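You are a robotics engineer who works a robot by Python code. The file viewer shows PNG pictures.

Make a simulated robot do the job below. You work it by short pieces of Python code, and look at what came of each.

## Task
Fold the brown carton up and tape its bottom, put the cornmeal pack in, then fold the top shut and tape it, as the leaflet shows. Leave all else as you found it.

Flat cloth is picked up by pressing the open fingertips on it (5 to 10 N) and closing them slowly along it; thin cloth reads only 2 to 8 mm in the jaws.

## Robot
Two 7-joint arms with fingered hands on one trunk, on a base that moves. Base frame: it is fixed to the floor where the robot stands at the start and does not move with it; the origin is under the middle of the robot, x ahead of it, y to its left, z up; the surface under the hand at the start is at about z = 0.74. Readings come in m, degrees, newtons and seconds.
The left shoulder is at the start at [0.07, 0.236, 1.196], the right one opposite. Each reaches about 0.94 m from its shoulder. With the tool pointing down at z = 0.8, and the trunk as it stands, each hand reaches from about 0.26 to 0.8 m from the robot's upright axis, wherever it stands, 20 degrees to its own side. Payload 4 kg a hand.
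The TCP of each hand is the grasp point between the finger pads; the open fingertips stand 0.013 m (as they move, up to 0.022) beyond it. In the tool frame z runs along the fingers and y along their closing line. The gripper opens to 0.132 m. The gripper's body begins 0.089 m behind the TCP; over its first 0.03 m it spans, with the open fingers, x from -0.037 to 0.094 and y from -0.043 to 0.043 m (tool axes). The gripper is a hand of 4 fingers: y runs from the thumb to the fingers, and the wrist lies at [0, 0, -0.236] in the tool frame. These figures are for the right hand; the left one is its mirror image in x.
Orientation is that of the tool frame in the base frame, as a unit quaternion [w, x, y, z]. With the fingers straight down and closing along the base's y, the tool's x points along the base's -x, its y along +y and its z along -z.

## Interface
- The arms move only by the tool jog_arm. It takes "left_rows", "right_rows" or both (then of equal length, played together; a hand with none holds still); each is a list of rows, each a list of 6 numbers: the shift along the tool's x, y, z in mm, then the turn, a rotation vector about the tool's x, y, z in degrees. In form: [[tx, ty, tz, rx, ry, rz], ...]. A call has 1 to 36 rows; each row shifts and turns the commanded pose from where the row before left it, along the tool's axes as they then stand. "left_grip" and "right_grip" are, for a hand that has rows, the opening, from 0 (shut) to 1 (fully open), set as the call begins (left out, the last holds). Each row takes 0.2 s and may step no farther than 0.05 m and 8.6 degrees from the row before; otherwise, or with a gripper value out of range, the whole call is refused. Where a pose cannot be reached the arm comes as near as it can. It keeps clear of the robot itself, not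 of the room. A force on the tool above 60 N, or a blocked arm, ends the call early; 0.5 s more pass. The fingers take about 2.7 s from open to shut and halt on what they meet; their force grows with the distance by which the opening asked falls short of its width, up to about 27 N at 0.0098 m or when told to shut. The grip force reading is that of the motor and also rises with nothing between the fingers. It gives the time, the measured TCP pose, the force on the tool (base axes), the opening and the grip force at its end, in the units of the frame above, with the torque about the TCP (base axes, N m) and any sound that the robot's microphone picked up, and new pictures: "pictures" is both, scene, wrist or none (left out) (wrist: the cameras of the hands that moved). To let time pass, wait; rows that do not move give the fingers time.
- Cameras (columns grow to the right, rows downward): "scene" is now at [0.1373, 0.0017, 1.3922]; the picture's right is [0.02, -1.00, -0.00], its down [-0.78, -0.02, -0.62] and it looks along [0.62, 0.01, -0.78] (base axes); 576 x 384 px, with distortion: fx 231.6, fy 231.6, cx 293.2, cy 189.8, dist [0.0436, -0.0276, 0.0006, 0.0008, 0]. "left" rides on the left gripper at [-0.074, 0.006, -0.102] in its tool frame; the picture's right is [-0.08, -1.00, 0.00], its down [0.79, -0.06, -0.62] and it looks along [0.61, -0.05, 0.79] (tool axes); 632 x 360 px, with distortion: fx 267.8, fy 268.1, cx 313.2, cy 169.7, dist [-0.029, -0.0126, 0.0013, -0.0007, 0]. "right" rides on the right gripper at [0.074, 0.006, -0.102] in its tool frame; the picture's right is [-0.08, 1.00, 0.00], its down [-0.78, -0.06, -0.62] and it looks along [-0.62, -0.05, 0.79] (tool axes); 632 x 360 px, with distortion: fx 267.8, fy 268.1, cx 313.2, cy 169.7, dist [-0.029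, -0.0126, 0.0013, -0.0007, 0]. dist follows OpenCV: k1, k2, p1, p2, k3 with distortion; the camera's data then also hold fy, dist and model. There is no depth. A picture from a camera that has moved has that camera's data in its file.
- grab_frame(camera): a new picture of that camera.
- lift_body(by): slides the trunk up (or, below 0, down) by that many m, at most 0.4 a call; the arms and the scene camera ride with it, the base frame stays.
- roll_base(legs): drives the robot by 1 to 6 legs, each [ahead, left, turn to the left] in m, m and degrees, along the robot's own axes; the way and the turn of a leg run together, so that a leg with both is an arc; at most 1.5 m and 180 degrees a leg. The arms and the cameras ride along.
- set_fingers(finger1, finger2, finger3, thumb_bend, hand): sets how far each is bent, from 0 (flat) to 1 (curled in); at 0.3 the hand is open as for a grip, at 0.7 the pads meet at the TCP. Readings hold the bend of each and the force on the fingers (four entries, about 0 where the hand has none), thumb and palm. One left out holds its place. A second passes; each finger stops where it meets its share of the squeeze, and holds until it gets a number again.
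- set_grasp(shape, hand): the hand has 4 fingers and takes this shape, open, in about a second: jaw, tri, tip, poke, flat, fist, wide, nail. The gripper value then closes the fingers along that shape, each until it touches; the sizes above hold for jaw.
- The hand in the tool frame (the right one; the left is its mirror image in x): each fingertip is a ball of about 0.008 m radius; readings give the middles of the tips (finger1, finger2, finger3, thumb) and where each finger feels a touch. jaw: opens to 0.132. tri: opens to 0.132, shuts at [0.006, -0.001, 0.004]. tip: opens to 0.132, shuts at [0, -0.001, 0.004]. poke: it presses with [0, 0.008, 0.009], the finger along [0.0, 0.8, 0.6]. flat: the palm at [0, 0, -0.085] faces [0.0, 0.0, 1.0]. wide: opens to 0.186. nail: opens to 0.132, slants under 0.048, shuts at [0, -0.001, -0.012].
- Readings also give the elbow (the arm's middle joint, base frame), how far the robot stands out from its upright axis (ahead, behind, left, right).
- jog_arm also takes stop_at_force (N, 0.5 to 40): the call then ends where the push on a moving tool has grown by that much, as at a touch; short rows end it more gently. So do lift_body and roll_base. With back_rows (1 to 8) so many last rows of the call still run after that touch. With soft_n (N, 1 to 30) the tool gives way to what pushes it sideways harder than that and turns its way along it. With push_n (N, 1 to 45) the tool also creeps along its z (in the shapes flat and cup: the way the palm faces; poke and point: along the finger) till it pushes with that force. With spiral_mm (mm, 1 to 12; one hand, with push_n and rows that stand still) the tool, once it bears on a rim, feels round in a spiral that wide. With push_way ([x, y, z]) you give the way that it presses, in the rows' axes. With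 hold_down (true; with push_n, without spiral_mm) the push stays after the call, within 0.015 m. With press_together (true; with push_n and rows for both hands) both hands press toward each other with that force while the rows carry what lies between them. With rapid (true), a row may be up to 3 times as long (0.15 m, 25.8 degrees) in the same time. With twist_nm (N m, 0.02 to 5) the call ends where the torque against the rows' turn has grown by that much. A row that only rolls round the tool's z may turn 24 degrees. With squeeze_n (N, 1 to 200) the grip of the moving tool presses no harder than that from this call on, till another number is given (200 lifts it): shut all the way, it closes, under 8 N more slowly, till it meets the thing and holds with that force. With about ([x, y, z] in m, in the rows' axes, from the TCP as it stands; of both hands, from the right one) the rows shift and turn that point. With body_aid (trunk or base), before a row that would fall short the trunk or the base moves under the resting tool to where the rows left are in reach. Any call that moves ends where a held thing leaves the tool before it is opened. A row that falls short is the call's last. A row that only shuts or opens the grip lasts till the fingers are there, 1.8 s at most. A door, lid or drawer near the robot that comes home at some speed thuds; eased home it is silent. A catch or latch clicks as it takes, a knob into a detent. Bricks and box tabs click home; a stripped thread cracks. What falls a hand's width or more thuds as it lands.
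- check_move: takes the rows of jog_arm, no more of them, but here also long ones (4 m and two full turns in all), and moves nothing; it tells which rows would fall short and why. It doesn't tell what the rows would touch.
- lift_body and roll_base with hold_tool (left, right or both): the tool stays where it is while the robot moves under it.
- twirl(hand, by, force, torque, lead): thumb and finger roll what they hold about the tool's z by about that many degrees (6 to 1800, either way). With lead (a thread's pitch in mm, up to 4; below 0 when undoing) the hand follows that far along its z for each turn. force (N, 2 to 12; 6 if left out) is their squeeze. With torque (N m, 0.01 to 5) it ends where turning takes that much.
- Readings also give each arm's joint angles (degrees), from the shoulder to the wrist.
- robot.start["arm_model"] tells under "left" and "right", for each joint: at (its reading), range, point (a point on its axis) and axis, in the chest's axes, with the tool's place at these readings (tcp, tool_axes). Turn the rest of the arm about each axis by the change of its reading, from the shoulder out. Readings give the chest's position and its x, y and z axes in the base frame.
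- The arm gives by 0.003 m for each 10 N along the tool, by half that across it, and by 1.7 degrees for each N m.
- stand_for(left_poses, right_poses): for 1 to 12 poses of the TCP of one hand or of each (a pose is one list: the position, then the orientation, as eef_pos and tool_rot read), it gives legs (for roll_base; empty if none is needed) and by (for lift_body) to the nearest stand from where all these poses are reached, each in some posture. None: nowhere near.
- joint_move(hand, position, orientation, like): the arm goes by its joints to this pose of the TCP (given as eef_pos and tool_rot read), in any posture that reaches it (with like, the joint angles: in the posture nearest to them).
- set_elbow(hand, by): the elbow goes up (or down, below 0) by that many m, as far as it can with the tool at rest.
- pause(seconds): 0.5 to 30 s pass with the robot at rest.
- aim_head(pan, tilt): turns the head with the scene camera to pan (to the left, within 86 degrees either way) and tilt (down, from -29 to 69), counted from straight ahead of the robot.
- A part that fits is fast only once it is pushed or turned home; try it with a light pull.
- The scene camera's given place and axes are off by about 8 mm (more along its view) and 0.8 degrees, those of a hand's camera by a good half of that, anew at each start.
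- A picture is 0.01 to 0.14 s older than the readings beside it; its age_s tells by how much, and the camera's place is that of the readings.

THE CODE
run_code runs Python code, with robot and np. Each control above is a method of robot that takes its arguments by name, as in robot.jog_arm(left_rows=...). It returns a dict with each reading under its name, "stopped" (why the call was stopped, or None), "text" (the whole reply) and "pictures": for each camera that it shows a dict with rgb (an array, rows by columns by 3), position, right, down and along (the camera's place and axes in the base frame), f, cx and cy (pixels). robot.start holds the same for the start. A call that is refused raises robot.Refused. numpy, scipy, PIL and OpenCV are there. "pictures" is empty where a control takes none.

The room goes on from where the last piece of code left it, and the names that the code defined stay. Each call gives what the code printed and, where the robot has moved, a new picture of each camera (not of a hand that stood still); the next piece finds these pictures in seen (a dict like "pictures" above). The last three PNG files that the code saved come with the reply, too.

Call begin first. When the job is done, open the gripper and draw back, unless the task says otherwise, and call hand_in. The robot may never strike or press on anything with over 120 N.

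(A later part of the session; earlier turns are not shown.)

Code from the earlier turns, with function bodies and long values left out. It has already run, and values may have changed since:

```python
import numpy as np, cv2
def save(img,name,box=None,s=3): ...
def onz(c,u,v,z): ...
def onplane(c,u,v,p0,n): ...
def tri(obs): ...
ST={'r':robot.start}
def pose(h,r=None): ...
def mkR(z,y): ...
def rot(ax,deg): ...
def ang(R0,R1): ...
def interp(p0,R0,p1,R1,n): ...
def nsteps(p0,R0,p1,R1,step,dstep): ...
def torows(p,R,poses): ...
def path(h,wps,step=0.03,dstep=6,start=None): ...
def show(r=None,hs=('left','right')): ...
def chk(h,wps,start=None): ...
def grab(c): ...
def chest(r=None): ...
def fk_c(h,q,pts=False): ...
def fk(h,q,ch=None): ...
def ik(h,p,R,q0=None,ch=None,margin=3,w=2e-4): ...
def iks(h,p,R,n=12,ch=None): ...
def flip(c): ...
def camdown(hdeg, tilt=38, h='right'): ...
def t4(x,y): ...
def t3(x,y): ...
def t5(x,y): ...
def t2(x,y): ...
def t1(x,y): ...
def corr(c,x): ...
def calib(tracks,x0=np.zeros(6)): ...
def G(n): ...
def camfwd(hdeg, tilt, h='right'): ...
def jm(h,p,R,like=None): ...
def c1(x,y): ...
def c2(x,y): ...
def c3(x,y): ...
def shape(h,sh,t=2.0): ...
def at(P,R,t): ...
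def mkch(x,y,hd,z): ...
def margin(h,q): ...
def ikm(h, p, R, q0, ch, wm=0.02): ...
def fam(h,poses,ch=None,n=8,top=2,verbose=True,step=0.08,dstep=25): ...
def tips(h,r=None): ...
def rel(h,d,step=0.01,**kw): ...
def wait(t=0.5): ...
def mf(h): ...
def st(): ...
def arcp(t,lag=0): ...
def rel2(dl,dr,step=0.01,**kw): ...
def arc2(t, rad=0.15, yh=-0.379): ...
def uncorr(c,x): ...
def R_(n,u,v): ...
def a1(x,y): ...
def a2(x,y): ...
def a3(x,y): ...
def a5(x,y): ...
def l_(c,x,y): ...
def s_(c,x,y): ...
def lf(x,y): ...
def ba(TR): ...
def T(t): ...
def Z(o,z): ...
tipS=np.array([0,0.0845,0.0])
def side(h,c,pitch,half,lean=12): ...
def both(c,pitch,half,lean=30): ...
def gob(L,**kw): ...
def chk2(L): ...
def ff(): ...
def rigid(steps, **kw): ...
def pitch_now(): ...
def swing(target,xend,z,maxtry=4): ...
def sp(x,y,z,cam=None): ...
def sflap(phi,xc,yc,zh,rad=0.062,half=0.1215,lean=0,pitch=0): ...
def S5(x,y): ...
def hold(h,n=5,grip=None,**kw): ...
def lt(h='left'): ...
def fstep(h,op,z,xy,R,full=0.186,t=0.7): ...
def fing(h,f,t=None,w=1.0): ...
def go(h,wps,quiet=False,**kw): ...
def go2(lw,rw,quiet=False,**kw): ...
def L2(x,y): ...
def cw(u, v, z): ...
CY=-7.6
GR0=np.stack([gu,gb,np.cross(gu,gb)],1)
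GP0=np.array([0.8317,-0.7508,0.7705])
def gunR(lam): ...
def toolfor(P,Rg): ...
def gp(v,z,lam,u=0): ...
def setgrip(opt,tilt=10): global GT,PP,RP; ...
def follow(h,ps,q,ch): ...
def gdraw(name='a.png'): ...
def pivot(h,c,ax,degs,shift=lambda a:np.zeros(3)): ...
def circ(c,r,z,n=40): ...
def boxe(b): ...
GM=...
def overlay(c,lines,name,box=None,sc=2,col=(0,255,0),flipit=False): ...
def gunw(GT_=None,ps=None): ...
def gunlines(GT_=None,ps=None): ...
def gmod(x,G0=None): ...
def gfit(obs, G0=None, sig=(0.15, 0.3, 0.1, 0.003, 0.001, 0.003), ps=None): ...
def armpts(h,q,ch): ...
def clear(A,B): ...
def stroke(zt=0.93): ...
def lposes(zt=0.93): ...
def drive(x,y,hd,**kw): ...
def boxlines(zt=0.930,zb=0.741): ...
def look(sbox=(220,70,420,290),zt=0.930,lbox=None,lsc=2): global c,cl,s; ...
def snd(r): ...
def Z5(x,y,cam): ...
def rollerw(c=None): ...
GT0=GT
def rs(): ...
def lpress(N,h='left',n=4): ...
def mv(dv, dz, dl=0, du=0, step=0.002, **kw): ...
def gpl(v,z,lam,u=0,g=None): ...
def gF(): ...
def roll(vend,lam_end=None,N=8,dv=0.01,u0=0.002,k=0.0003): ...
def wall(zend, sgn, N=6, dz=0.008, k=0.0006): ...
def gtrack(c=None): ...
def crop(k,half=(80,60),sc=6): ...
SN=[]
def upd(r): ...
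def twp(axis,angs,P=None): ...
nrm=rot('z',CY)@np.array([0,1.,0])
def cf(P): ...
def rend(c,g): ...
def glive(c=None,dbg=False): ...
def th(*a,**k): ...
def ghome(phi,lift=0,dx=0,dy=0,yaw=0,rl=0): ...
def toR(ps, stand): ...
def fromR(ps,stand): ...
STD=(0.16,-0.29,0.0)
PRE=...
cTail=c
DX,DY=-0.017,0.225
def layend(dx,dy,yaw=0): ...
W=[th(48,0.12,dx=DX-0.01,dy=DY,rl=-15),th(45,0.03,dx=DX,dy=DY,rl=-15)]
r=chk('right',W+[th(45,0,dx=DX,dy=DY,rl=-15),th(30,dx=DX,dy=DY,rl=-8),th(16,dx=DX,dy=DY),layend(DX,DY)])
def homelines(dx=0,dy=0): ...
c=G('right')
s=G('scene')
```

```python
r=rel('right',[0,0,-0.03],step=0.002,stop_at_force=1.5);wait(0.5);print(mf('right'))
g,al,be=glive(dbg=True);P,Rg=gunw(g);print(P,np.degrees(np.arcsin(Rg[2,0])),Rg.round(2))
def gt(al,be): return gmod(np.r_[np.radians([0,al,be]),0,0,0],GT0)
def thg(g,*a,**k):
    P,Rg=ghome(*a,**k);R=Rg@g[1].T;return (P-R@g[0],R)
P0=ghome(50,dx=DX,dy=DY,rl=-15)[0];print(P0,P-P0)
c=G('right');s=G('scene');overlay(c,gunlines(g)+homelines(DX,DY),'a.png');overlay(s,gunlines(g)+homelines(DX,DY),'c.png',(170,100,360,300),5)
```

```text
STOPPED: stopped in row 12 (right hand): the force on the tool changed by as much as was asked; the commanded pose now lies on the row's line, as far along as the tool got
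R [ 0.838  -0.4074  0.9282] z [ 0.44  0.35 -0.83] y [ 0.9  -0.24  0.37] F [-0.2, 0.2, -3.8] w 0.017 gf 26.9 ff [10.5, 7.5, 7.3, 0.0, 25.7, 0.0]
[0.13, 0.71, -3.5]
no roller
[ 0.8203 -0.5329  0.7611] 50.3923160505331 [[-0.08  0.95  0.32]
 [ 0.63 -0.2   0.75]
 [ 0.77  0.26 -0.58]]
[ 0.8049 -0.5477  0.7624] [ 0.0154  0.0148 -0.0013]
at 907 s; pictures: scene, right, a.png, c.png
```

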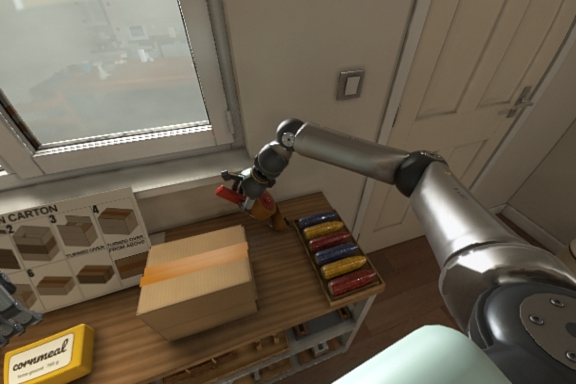

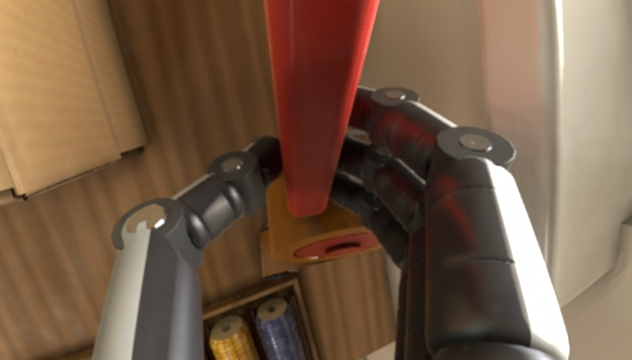

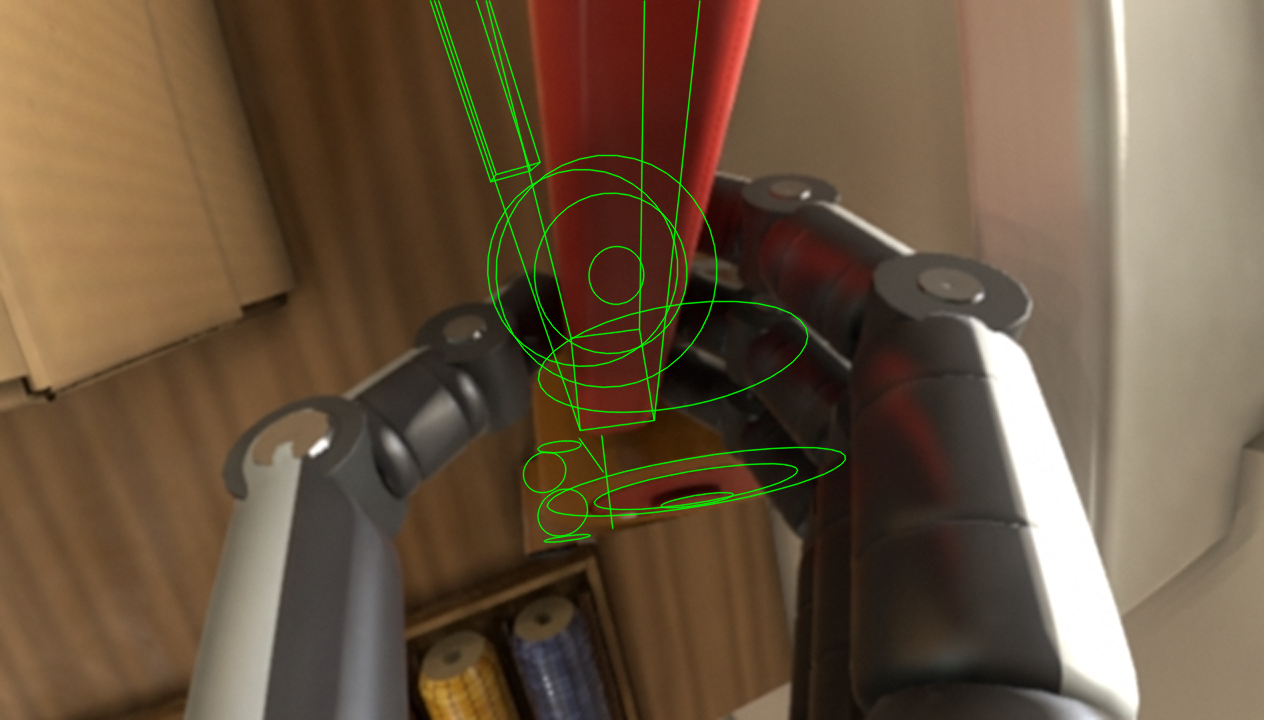

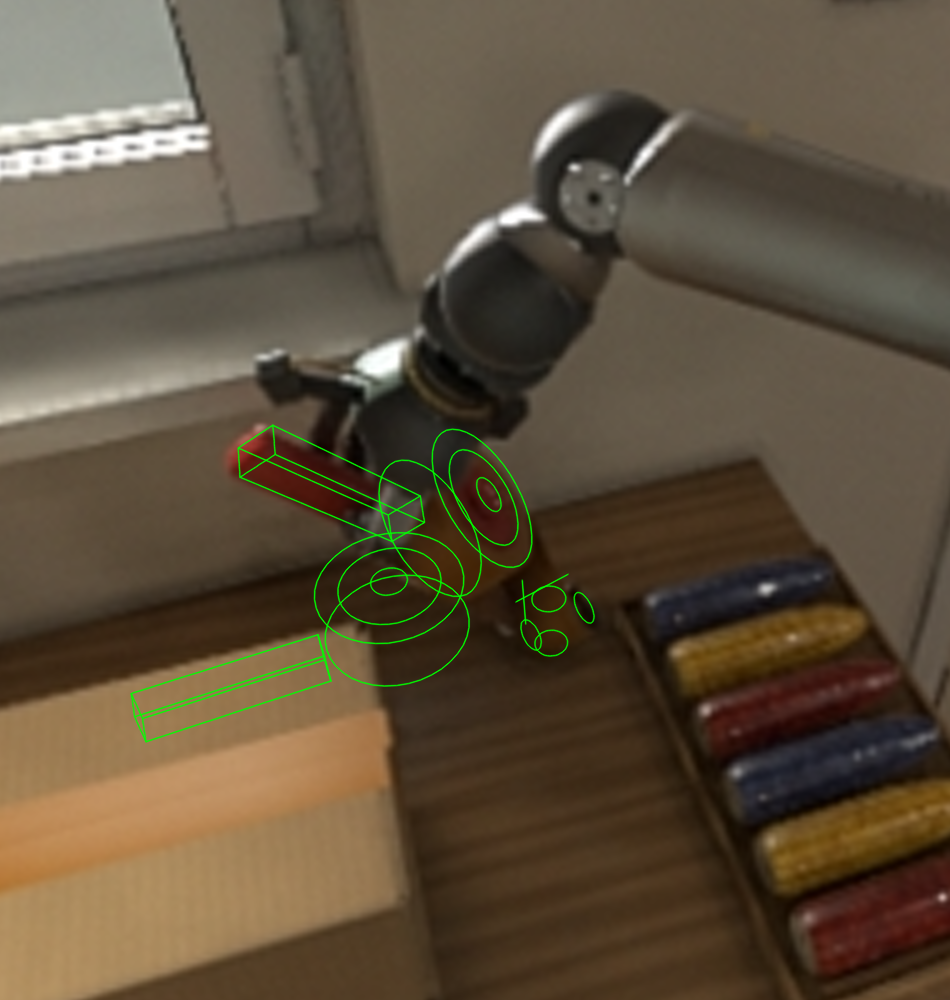

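```python
p,R=pose('right');g=gt(11,4.5)
e=p-thg(g,48.5,dx=DX,dy=DY,rl=-15)[0];print(e,ang(R,thg(g,48.5,dx=DX,dy=DY,rl=-15)[1]))
DX+=e[0];DY+=e[1]
W=[thg(gt(al,4.5),phi,lift=e[2]*phi/48,dx=DX,dy=DY,rl=rl) for phi,al,rl in [(42,9,-13),(34,6,-10),(26,3,-7),(18,-1,-4),(10,-5,-2),(4,-8,0)]]
r=chk('right',W)
if 'fall short' not in r['text']:
    for w in W:
        r=go('right',[w],step=0.005,dstep=1.5,stop_at_force=5)
        if r['stopped']: break
wait(0.5);print(mf('right'),DX,DY)
g=gt(-8,4.5)
c=G('right');s=G('scene');overlay(c,homelines(DX,DY),'a.png');overlay(s,gunlines(g)+homelines(DX,DY),'c.png',(170,100,360,300),5)
```

```text
[0.0007 0.0094 0.0042] 2.5896299830005116
every row is in reach
right fingertips at the last pose, as now bent (base frame): [[0.872, -0.29, 0.781], [0.872, -0.313, 0.782], [0.873, -0.336, 0.783], [0.839, -0.315, 0.78]]
R [ 0.8401 -0.3869  0.9143] z [ 0.4   0.26 -0.88] y [ 0.91 -0.18  0.36] F [0.6, -0.5, -3.0] w 0.0174 gf 27.5 ff [9.8, 7.4, 7.7, 0.1, 24.9, 0.0]
R [ 0.8464 -0.3671  0.8919] z [ 0.33  0.19 -0.92] y [ 0.94 -0.1   0.32] F [0.5, 2.5, -1.0] w 0.0174 gf 27.2 ff [9.4, 7.7, 8.1, 0.0, 25.3, 0.0]
R [ 0.8474 -0.3471  0.8644] z [ 0.28  0.13 -0.95] y [ 0.96 -0.04  0.28] F [-0.1, 1.1, -1.0] w 0.0175 gf 27.1 ff [8.8, 8.1, 8.3, 0.0, 25.2, 0.0]
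R [ 0.8519 -0.3296  0.8397] z [ 0.22  0.07 -0.97] y [0.98 0.02 0.22] F [0.1, -1.3, -1.5] w 0.0173 gf 27.1 ff [10.4, 8.7, 7.2, 0.1, 26.8, 0.1]
R [ 0.8545 -0.3207  0.8097] z [ 0.16  0.   -0.99] y [0.99 0.05 0.16] F [-0.6, 0.5, -0.8] w 0.0172 gf 26.6 ff [10.7, 8.7, 7.4, 0.0, 27.1, 0.0]
R [ 0.8546 -0.3137  0.7868] z [ 0.13 -0.04 -0.99] y [0.99 0.07 0.13] F [-0.3, 0.8, -0.4] w 0.0179 gf 27.3 ff [11.1, 8.8, 7.1, 0.1, 27.1, 0.0]
[-0.31, -0.29, -0.87] -0.016329051384692414 0.23436590078011313
at 920 s; pictures: scene, right, a.png, c.png
```

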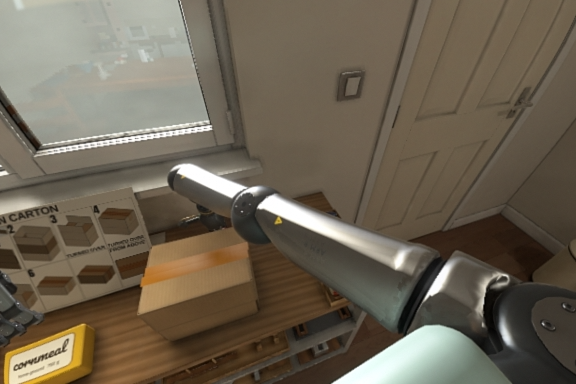

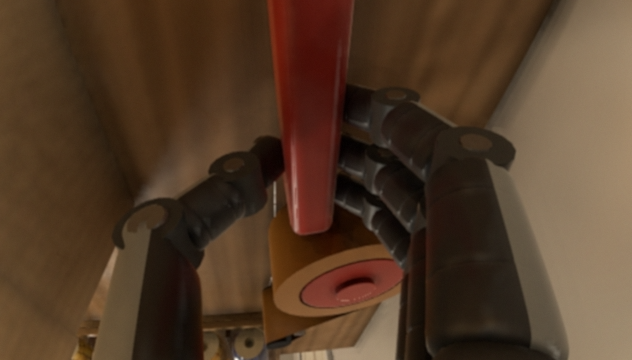

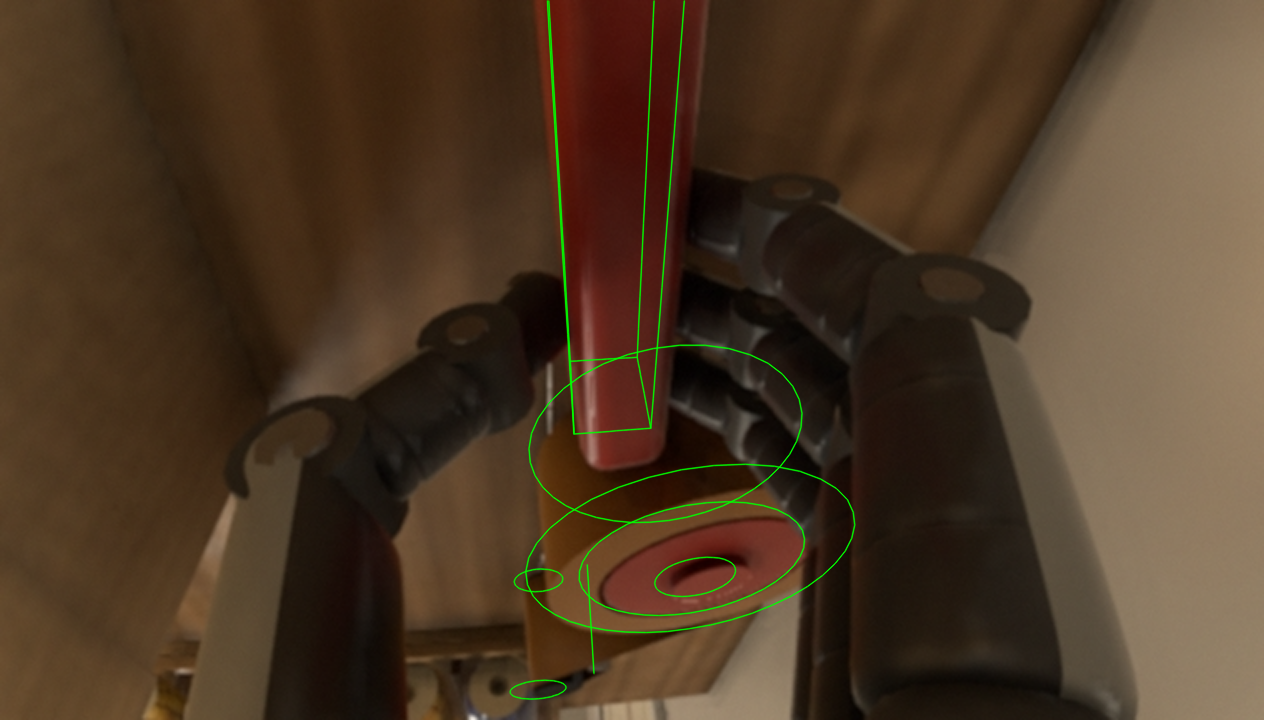

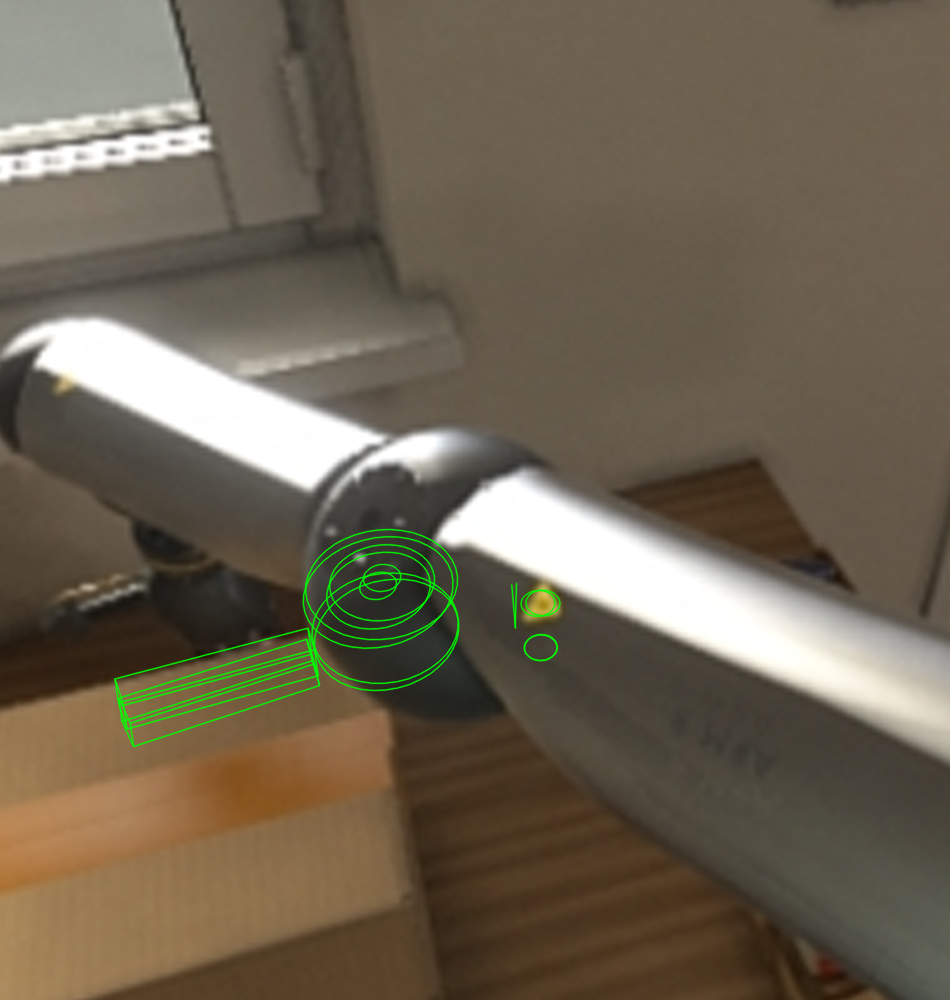

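```python
p,R=pose('right')
W=[(p+[0.003,0,-0.009],rot('y',3)@R),(p+[0.004,0.001,-0.016],rot('y',6)@R)]
r=chk('right',W)
r=go('right',W,step=0.002,dstep=1,stop_at_force=3);wait(0.5);print(mf('right'),ST['r']['right_torque'])
c=G('right');overlay(c,homelines(DX,DY),'a.png')
hold('right',3,0.2);hold('right',3,0.3);hold('right',5,0.45);show(ST['r'],('right',))
c=G('right');overlay(c,homelines(DX,DY),'b.png');cLay=c;PLAY=pose('right');print(ST['r']['right_joint angles'],SN)
```

```text
right hand would fall short: row 1, 2 (row 1: joint 3 at its end (1 is at the shoulder); short by 0.005 m and 2.0 degrees; another posture of the arm reaches the last pose; with body_aid the robot looks for a place from which the rows are in reach)
right fingertips at the last pose, as now bent (base frame): [[0.874, -0.289, 0.764], [0.874, -0.312, 0.765], [0.875, -0.335, 0.767], [0.842, -0.314, 0.767]]
R [ 0.8508 -0.3134  0.7786] z [ 0.07 -0.03 -1.  ] y [0.99 0.07 0.07] F [0.1, 1.1, -0.8] w 0.0174 gf 27.5 ff [9.5, 8.9, 6.9, 0.0, 25.3, 0.0]
[-0.06, -0.02, -0.36] [-0.23, 0.03, 0.01]
R [ 0.8495 -0.3141  0.7789] z [ 0.07 -0.03 -1.  ] y [0.99 0.07 0.07] F [-0.2, -1.0, 0.1] w 0.0588 gf 0.1 ff [0.0, 0.0, 0.0, 0.0, 0.0, 0.0]
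[81.3, -18.6, -141.3, 17.3, -59.4, 37.2, 138.1] [(845.9, 'heard: snap')]
at 928 s; pictures: scene, right, a.png, b.png
```

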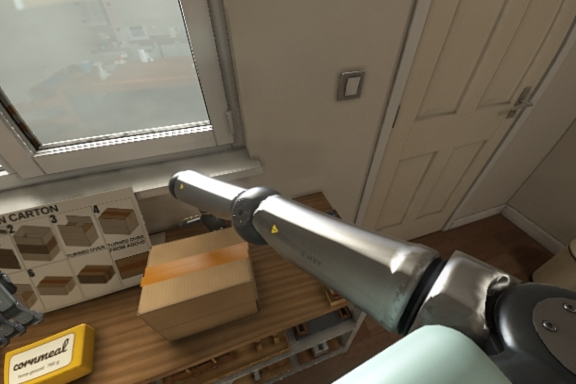

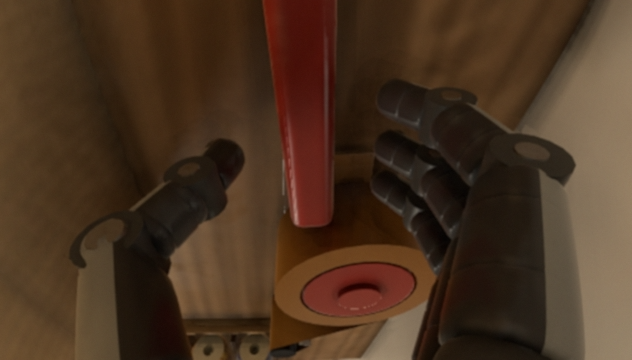

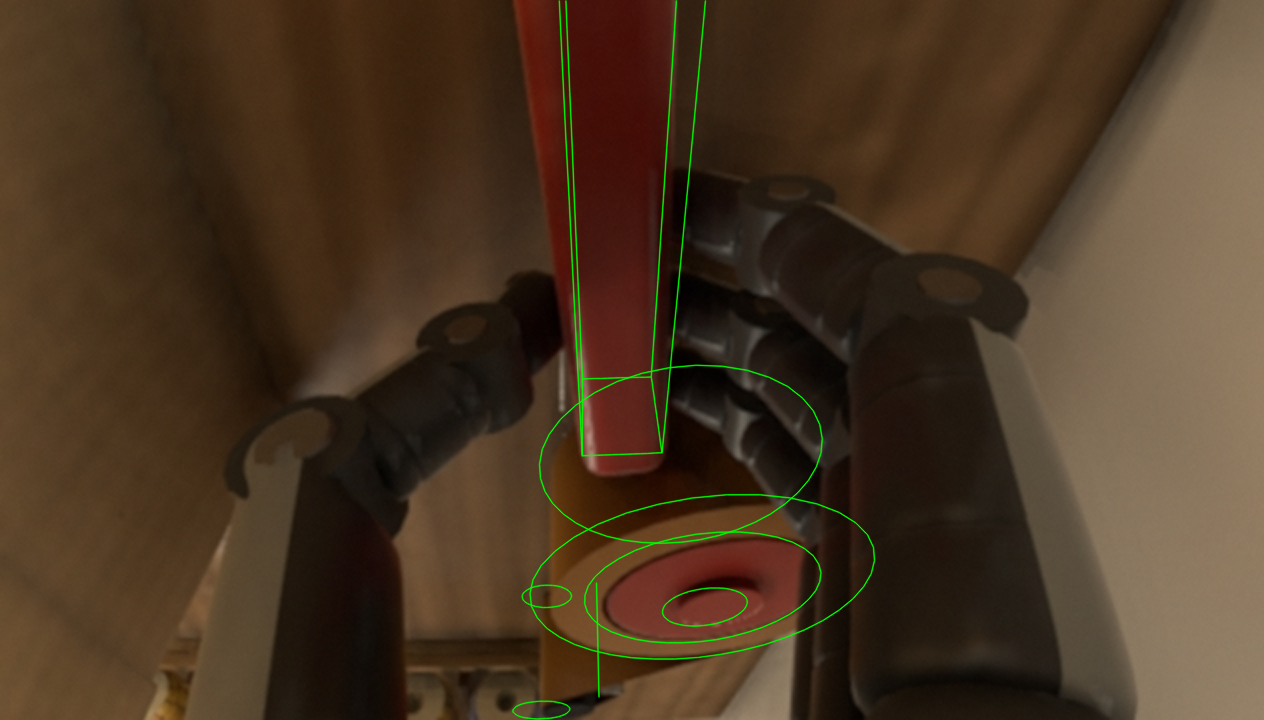

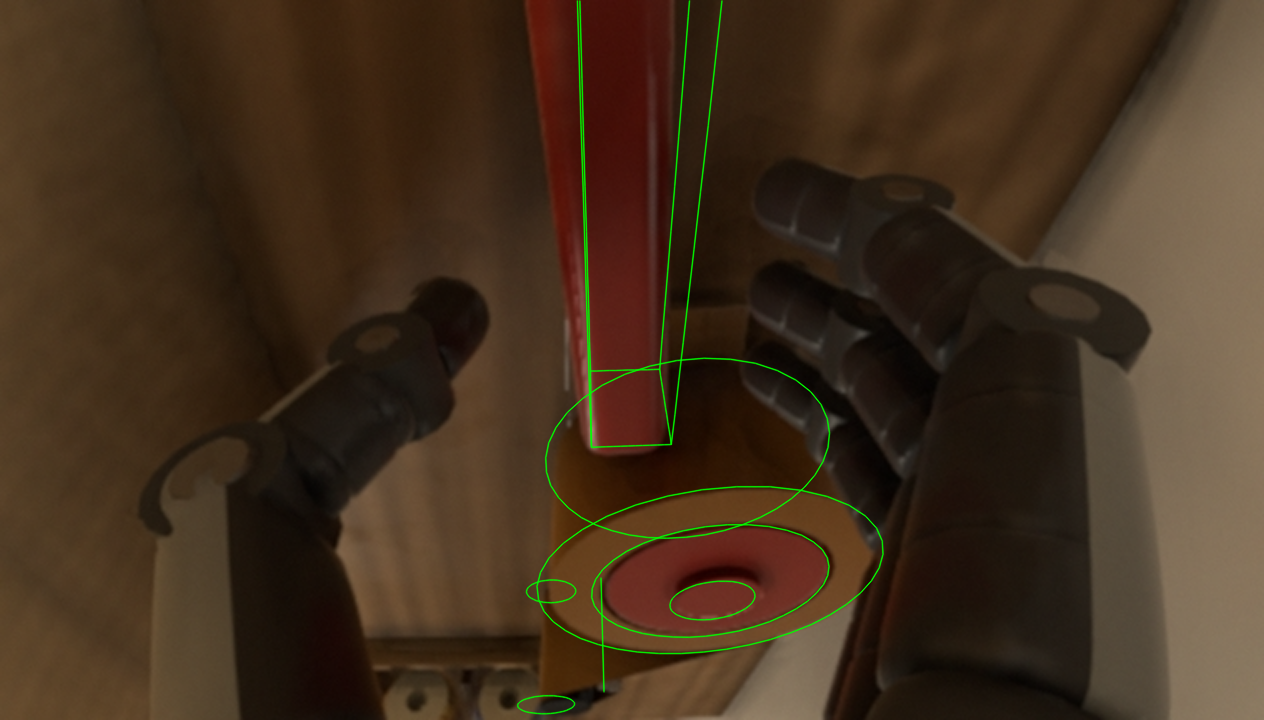

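```python
p,R=pose('right')
W=[(p+[-0.003,0,0.05],rot('y',-3)@R),(p+[-0.015,-0.02,0.14],rot('y',-8)@R),(p+[-0.04,-0.08,0.24],rot('y',-10)@R)]
go('right',W,step=0.015,stop_at_force=4)
cGun2=G('right');overlay(cGun2,homelines(DX,DY),'a.png')
```

```text
R [ 0.8088 -0.3955  1.0189] z [ 0.24 -0.03 -0.97] y [0.97 0.06 0.24] F [0.2, -0.1, 0.5] w 0.0592 gf 0.0 ff [0.1, 0.0, 0.0, 0.1, 0.0, 0.0]
at 939 s; pictures: scene, right, a.png
```

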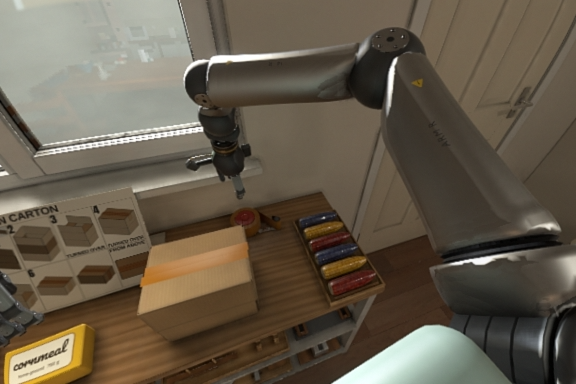

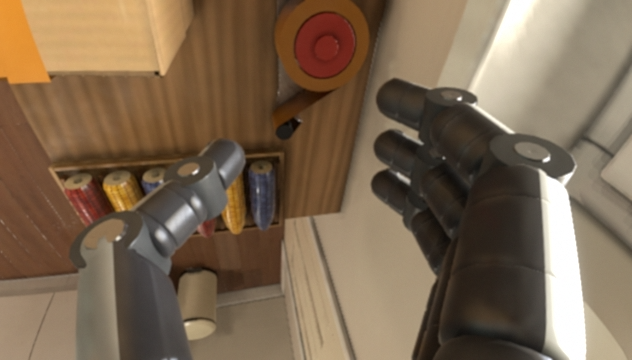

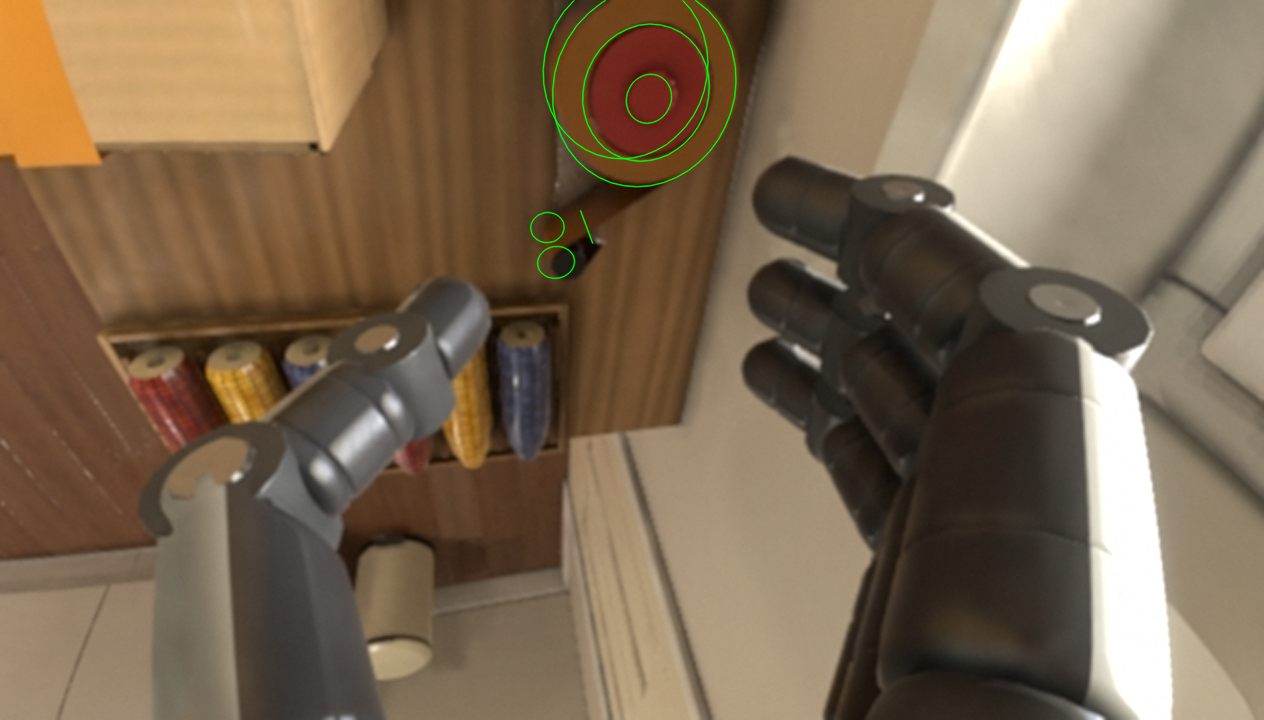

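```python
upd(robot.lift_body(by=1.316-ST['r']['chest position'][2]))
drive(0.093,-0.174,-7.6);upd(robot.aim_head(pan=0,tilt=45))
print(tipS)
def both2(c,pitch,half,lean=30,yaw=None):
    Q=rot('z',CY if yaw is None else yaw);c=np.array(c,float)
    return tuple((c+Q@p,Q@R) for p,R in both([0,0,0],pitch,half,lean))
SW1=[both2(cw(0,0,0.865),72,0.17),both2(cw(0,0,0.865),72,0.131),both2(cw(0,0,0.92),72,0.131),both2(cw(0.01,0,0.92),27,0.131),both2(cw(0.02,0,0.92),-18,0.131),both2(cw(0.02,0,0.828),-18,0.131),both2(cw(0.02,0,0.828),-22,0.16)]
for i,h in enumerate(('left','right')):
    print(h,ST['r'][h+'_joint angles']);fam(h,[w[i] for w in SW1],n=8,top=3)
    p,R=SW1[0][i];print('tcp',p.round(3),'cam',(p+R@[-0.094 if h=='left' else 0.094,0.006,-0.102]).round(3),'wrist',(p-0.236*R[:,2]).round(3))
s=G('scene');overlay(s,boxlines(),'c.png',(190,130,400,330),5)
```

```text
[0.0918, -0.1789, -8.0] None
[0.     0.0845 0.    ]
left [144.8, 51.5, -122.0, 124.1, -83.8, 33.5, -2.2]
   m5 [  1.   8.  22.  83. -54.  -8. -79.] [  73.   15. -142.   26.  -35.   73.   47.] elb [0.23 0.1  0.97] [0.52 0.08 1.19]
   m5 [  6.  47. -36.  88.  -1.   9. -39.] [  73.   15. -142.   26.  -35.   73.   47.] elb [0.27 0.28 1.07] [0.52 0.08 1.19]
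   m5 [ 26.  56. -72.  87.  21.   7. -23.] [  73.   15. -142.   26.  -35.   73.   47.] elb [0.33 0.3  1.12] [0.52 0.08 1.19]
tcp [ 0.738 -0.015  0.852] cam [0.63  0.046 0.791] wrist [0.561 0.128 0.915]
right [114.8, 16.8, -113.1, 82.1, -72.9, 11.9, 151.1]
   m6 [  1.   7.  22.  83. -54.  -9. -80.] [  73.   15. -141.   26.  -36.   72.   47.] elb [ 0.16 -0.48  0.97] [ 0.44 -0.53  1.19]
   m6 [  7.  48. -40.  89.   2.   8. -38.] [  73.   15. -141.   26.  -36.   72.   47.] elb [ 0.15 -0.67  1.07] [ 0.44 -0.53  1.19]
   m6 [ 37.  56. -89.  87.  29.   4. -17.] [  73.   15. -141.   26.  -36.   72.   47.] elb [ 0.22 -0.71  1.14] [ 0.44 -0.53  1.19]
tcp [ 0.674 -0.497  0.852] cam [ 0.553 -0.527  0.791] wrist [ 0.466 -0.588  0.915]
at 945 s; pictures: scene, right, left, c.png
```

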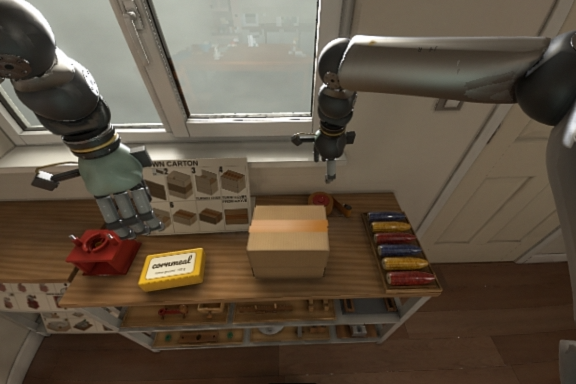

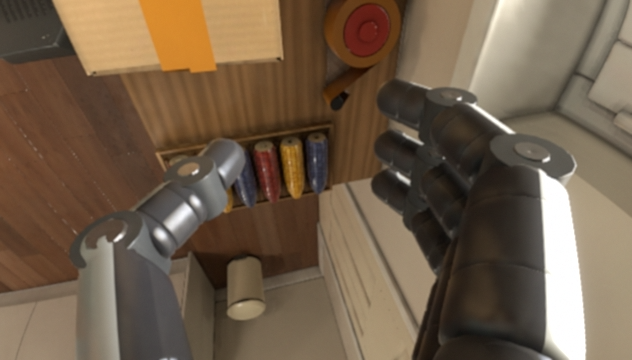

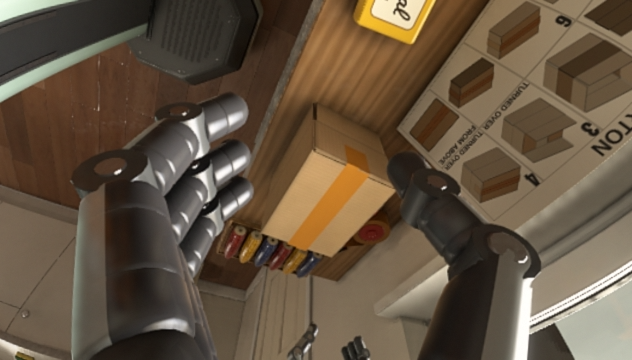

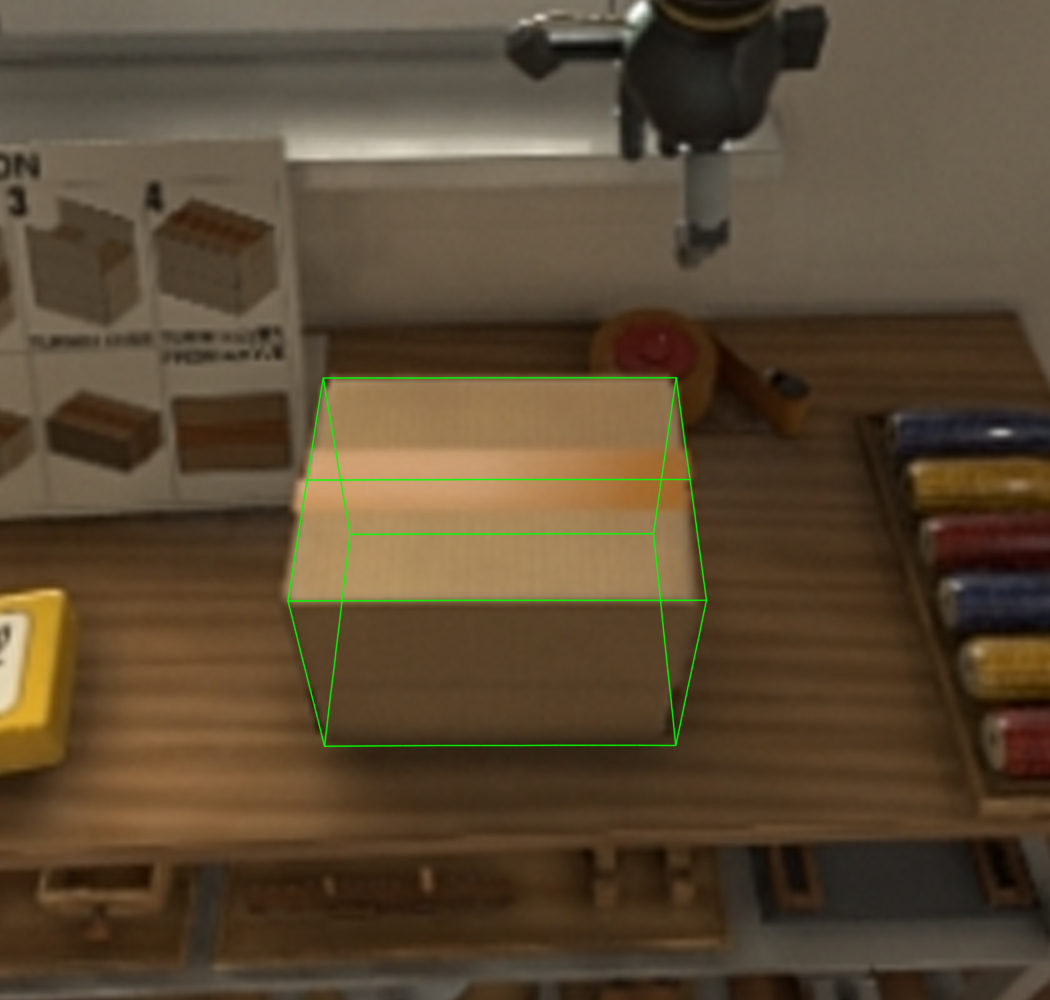

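```python
drive(0.145,-0.186,-7.6)
Rc=camdown(100,30,'left');pc=np.array([0.66,0.14,1.08])-Rc@np.array([-0.074,0.006,-0.102])
print(pc);r=chk('left',[(pc,Rc)])
if 'fall short' not in r['text']: go('left',[(pc,Rc)],grip=1.0)
cP1=G('left');s=G('scene');save(cP1['rgb'],'a.png',None,2);save(s['rgb'],'c.png',(110,210,260,350),6);print(cP1['position'],cP1['along'])
```

```text
[0.1463, -0.1883, -7.8] None
[0.6682 0.1282 0.9547]
every row is in reach
left fingertips at the last pose, as now bent (base frame): [[0.623, 0.143, 0.961], [0.627, 0.123, 0.951], [0.63, 0.103, 0.939], [0.71, 0.137, 0.952]]
L [0.6696 0.1282 0.9565] z [-0.09  0.49 -0.86] y [-0.99 -0.17  0.  ] F [-0.6, 0.3, -0.2] w 0.1321 gf 0.2 ff [0.1, 0.0, 0.1, 0.0, 0.0, 0.0]
[0.6562 0.1454 1.0792] [ 0.0691 -0.134  -0.9885]
at 949 s; pictures: scene, right, left, a.png, c.png
```

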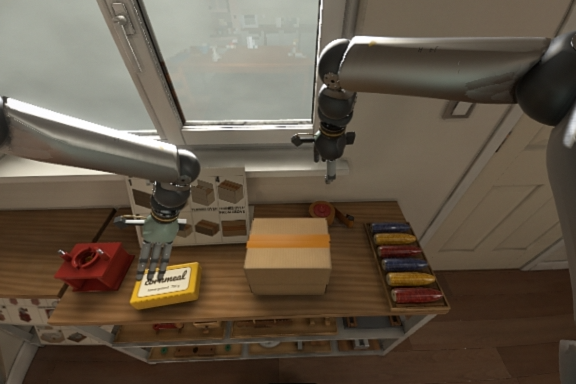

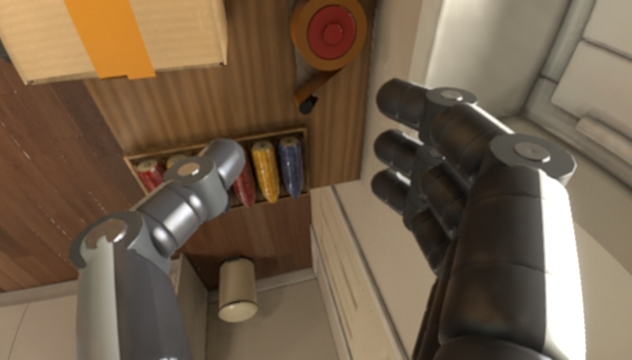

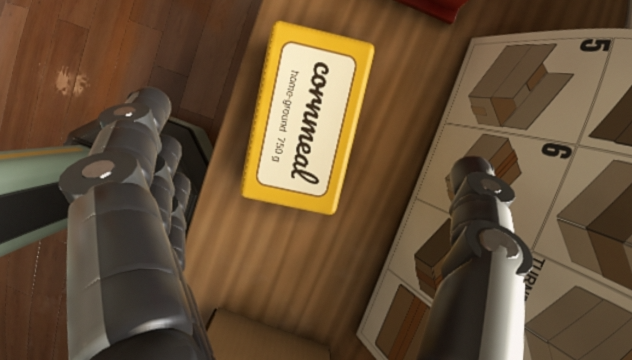

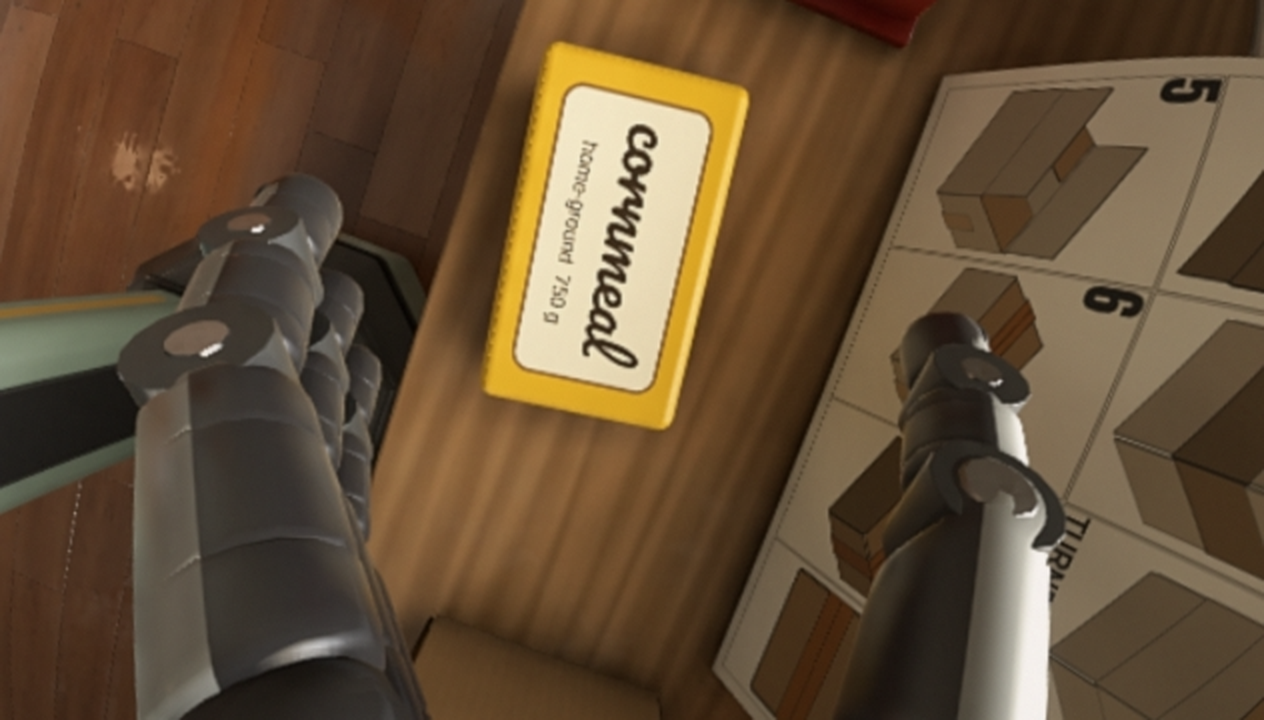

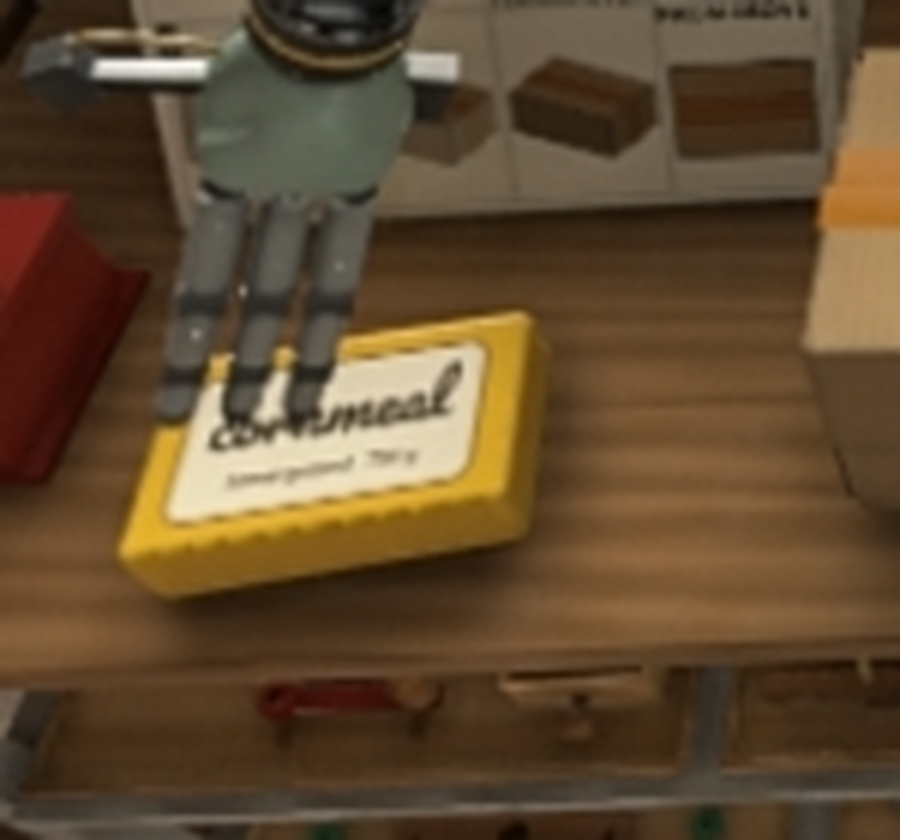

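```python
sP=s
pairs=[((485,392),(120,556)),]
# top corners: wrist (2x px) and scene (6x crop)
A={'near-right':((484,391),(500,497)),'far-right':((668,430),(528,314)),'near-left':((553,41),(120,556))}
for k,(a,b) in A.items():
    print(k,tri([(cP1,a[0]/2,a[1]/2),(sP,110+b[0]/6,210+b[1]/6)]) if True else '')
for z in (0.79,0.80):
    Q=np.array([onz(cP1,x/2,y/2,z) for x,y in [(482,393),(669,432),(751,90),(551,39)]]);print(z,Q.round(4),np.linalg.norm(Q-np.roll(Q,1,0),axis=1).round(4),Q.mean(0))
print(onz(sP,110+522/6,210+538/6,0.741),onz(sP,110+168/6,210+600/6,0.741))
```

```text
near-right (array([0.6083, 0.0595, 0.7912]), [0.0012, 0.0012])
far-right (array([0.7123, 0.0614, 0.7901]), [0.0009, 0.0009])
near-left (array([0.6047, 0.2429, 0.7935]), [0.002, 0.002])
0.79 [[0.6064 0.0586 0.79  ]
 [0.7124 0.0609 0.79  ]
 [0.7078 0.2488 0.79  ]
 [0.602  0.2468 0.79  ]] [0.1883 0.106  0.1879 0.1058] [0.6571 0.1538 0.79  ]
0.8 [[0.6081 0.0616 0.8   ]
 [0.7105 0.0638 0.8   ]
 [0.706  0.2452 0.8   ]
 [0.6039 0.2433 0.8   ]] [0.1818 0.1024 0.1814 0.1021] [0.6571 0.1535 0.8   ]
[0.6077 0.0612 0.741 ] [0.6016 0.2399 0.741 ]
at 949 s; pictures: none, as the robot has not moved
```

```python
PK=np.array([0.657,0.153]);PKY=1.3
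rel('left',[0,0,0.06],step=0.03)
fing('left',0.2,1.0,0);fing('right',0.2,1.0,0.5)
L=[both2(cw(-0.02,0,1.03),15,0.19),both2(cw(0,0,0.98),45,0.18),both2(cw(0,0,0.96),68,0.165)]
chk2(L+[both2(cw(0,0,0.875),68,0.155),both2(cw(0,0,0.875),68,0.131),both2(cw(0,0,0.93),68,0.131),both2(cw(0.01,0,0.93),23,0.131),both2(cw(0.03,0,0.93),-22,0.131),both2(cw(0.03,0,0.828),-22,0.131)])
```

```text
L [0.6663 0.1306 1.0151] z [-0.08  0.49 -0.87] y [-0.99 -0.17 -0.  ] F [0.2, 1.3, 0.6] w 0.1321 gf 0.1 ff [0.0, 0.0, 0.0, 0.1, 0.0, 0.0]
every row is in reach
at 953 s; pictures: scene, right, left
```

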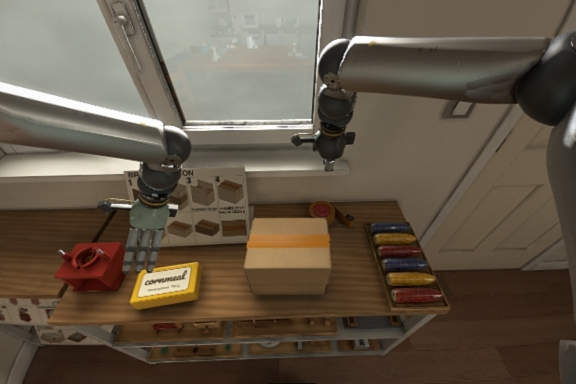

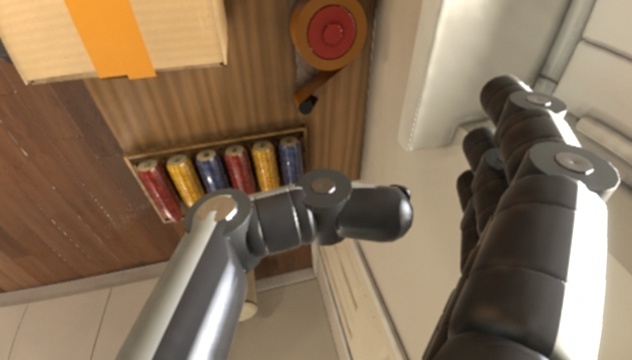

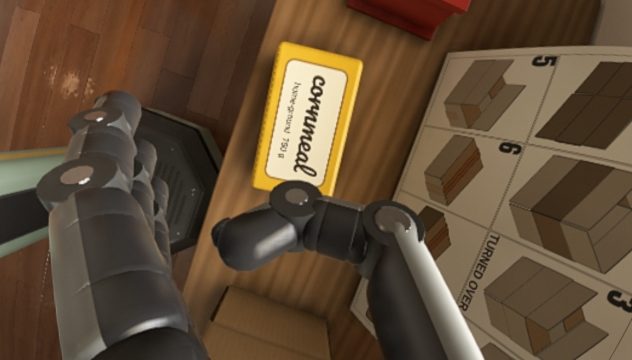

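```python
gob(L,step=0.03,dstep=6)
gob([both2(cw(0,0,0.872),68,0.155)],step=0.01,stop_at_force=4)
print(ST['r']['left_joint angles'],ST['r']['right_joint angles'])
def tc(h): return cf(tips(h)[:3].mean(0))
wait(0.5);print(tc('left'),tc('right'),ST['r']['left_fingertips'],ST['r']['right_fingertips'])
chk2([both2(cw(0,0,0.875),68,0.131),both2(cw(0,0,0.93),68,0.131),both2(cw(0.01,0,0.93),23,0.131),both2(cw(0.03,0,0.93),-22,0.131),both2(cw(0.03,0,0.828),-22,0.131)])
```

```text
L [ 0.7373 -0.0233  0.9423] z [ 0.73 -0.6  -0.33] y [-0.57 -0.8   0.19] F [0.0, -0.5, 0.6] w 0.0633 gf 0.1 ff [0.1, 0.1, 0.0, 0.0, 0.1, 0.0]
R [ 0.6743 -0.4914  0.9445] z [ 0.86  0.39 -0.33] y [-0.35  0.92  0.19] F [0.9, -0.2, 0.6] w 0.0638 gf 0.1 ff [0.1, 0.0, 0.0, 0.0, 0.0, 0.0]
L [ 0.7348 -0.0289  0.8576] z [ 0.73 -0.61 -0.32] y [-0.58 -0.79  0.19] F [-0.6, 0.1, -0.4] w 0.0633 gf 0.1 ff [0.0, 0.0, 0.0, 0.1, 0.0, 0.0]
R [ 0.6744 -0.4789  0.8565] z [ 0.86  0.39 -0.32] y [-0.35  0.92  0.18] F [-0.7, -0.4, 0.4] w 0.0638 gf 0.2 ff [0.0, 0.0, 0.1, 0.0, 0.1, 0.0]
[55.3, 60.5, -120.2, 97.9, 41.8, -4.6, -11.6] [57.3, 58.5, -123.5, 98.3, 43.2, -6.9, -11.5]
[-0.0008  0.1557  0.8733] [-0.0009 -0.1521  0.8721] [[-0.0234, 0.0843, -0.0002], [0.0001, 0.0839, 0.0003], [0.0227, 0.0841, 0.0004], [0.0, 0.0236, -0.044]] [[0.0225, 0.0851, 0.0007], [0.0001, 0.0839, 0.0003], [-0.0227, 0.0848, 0.0003], [0.0002, 0.0243, -0.044]]
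every row is in reach
at 964 s; pictures: scene, right, left
```

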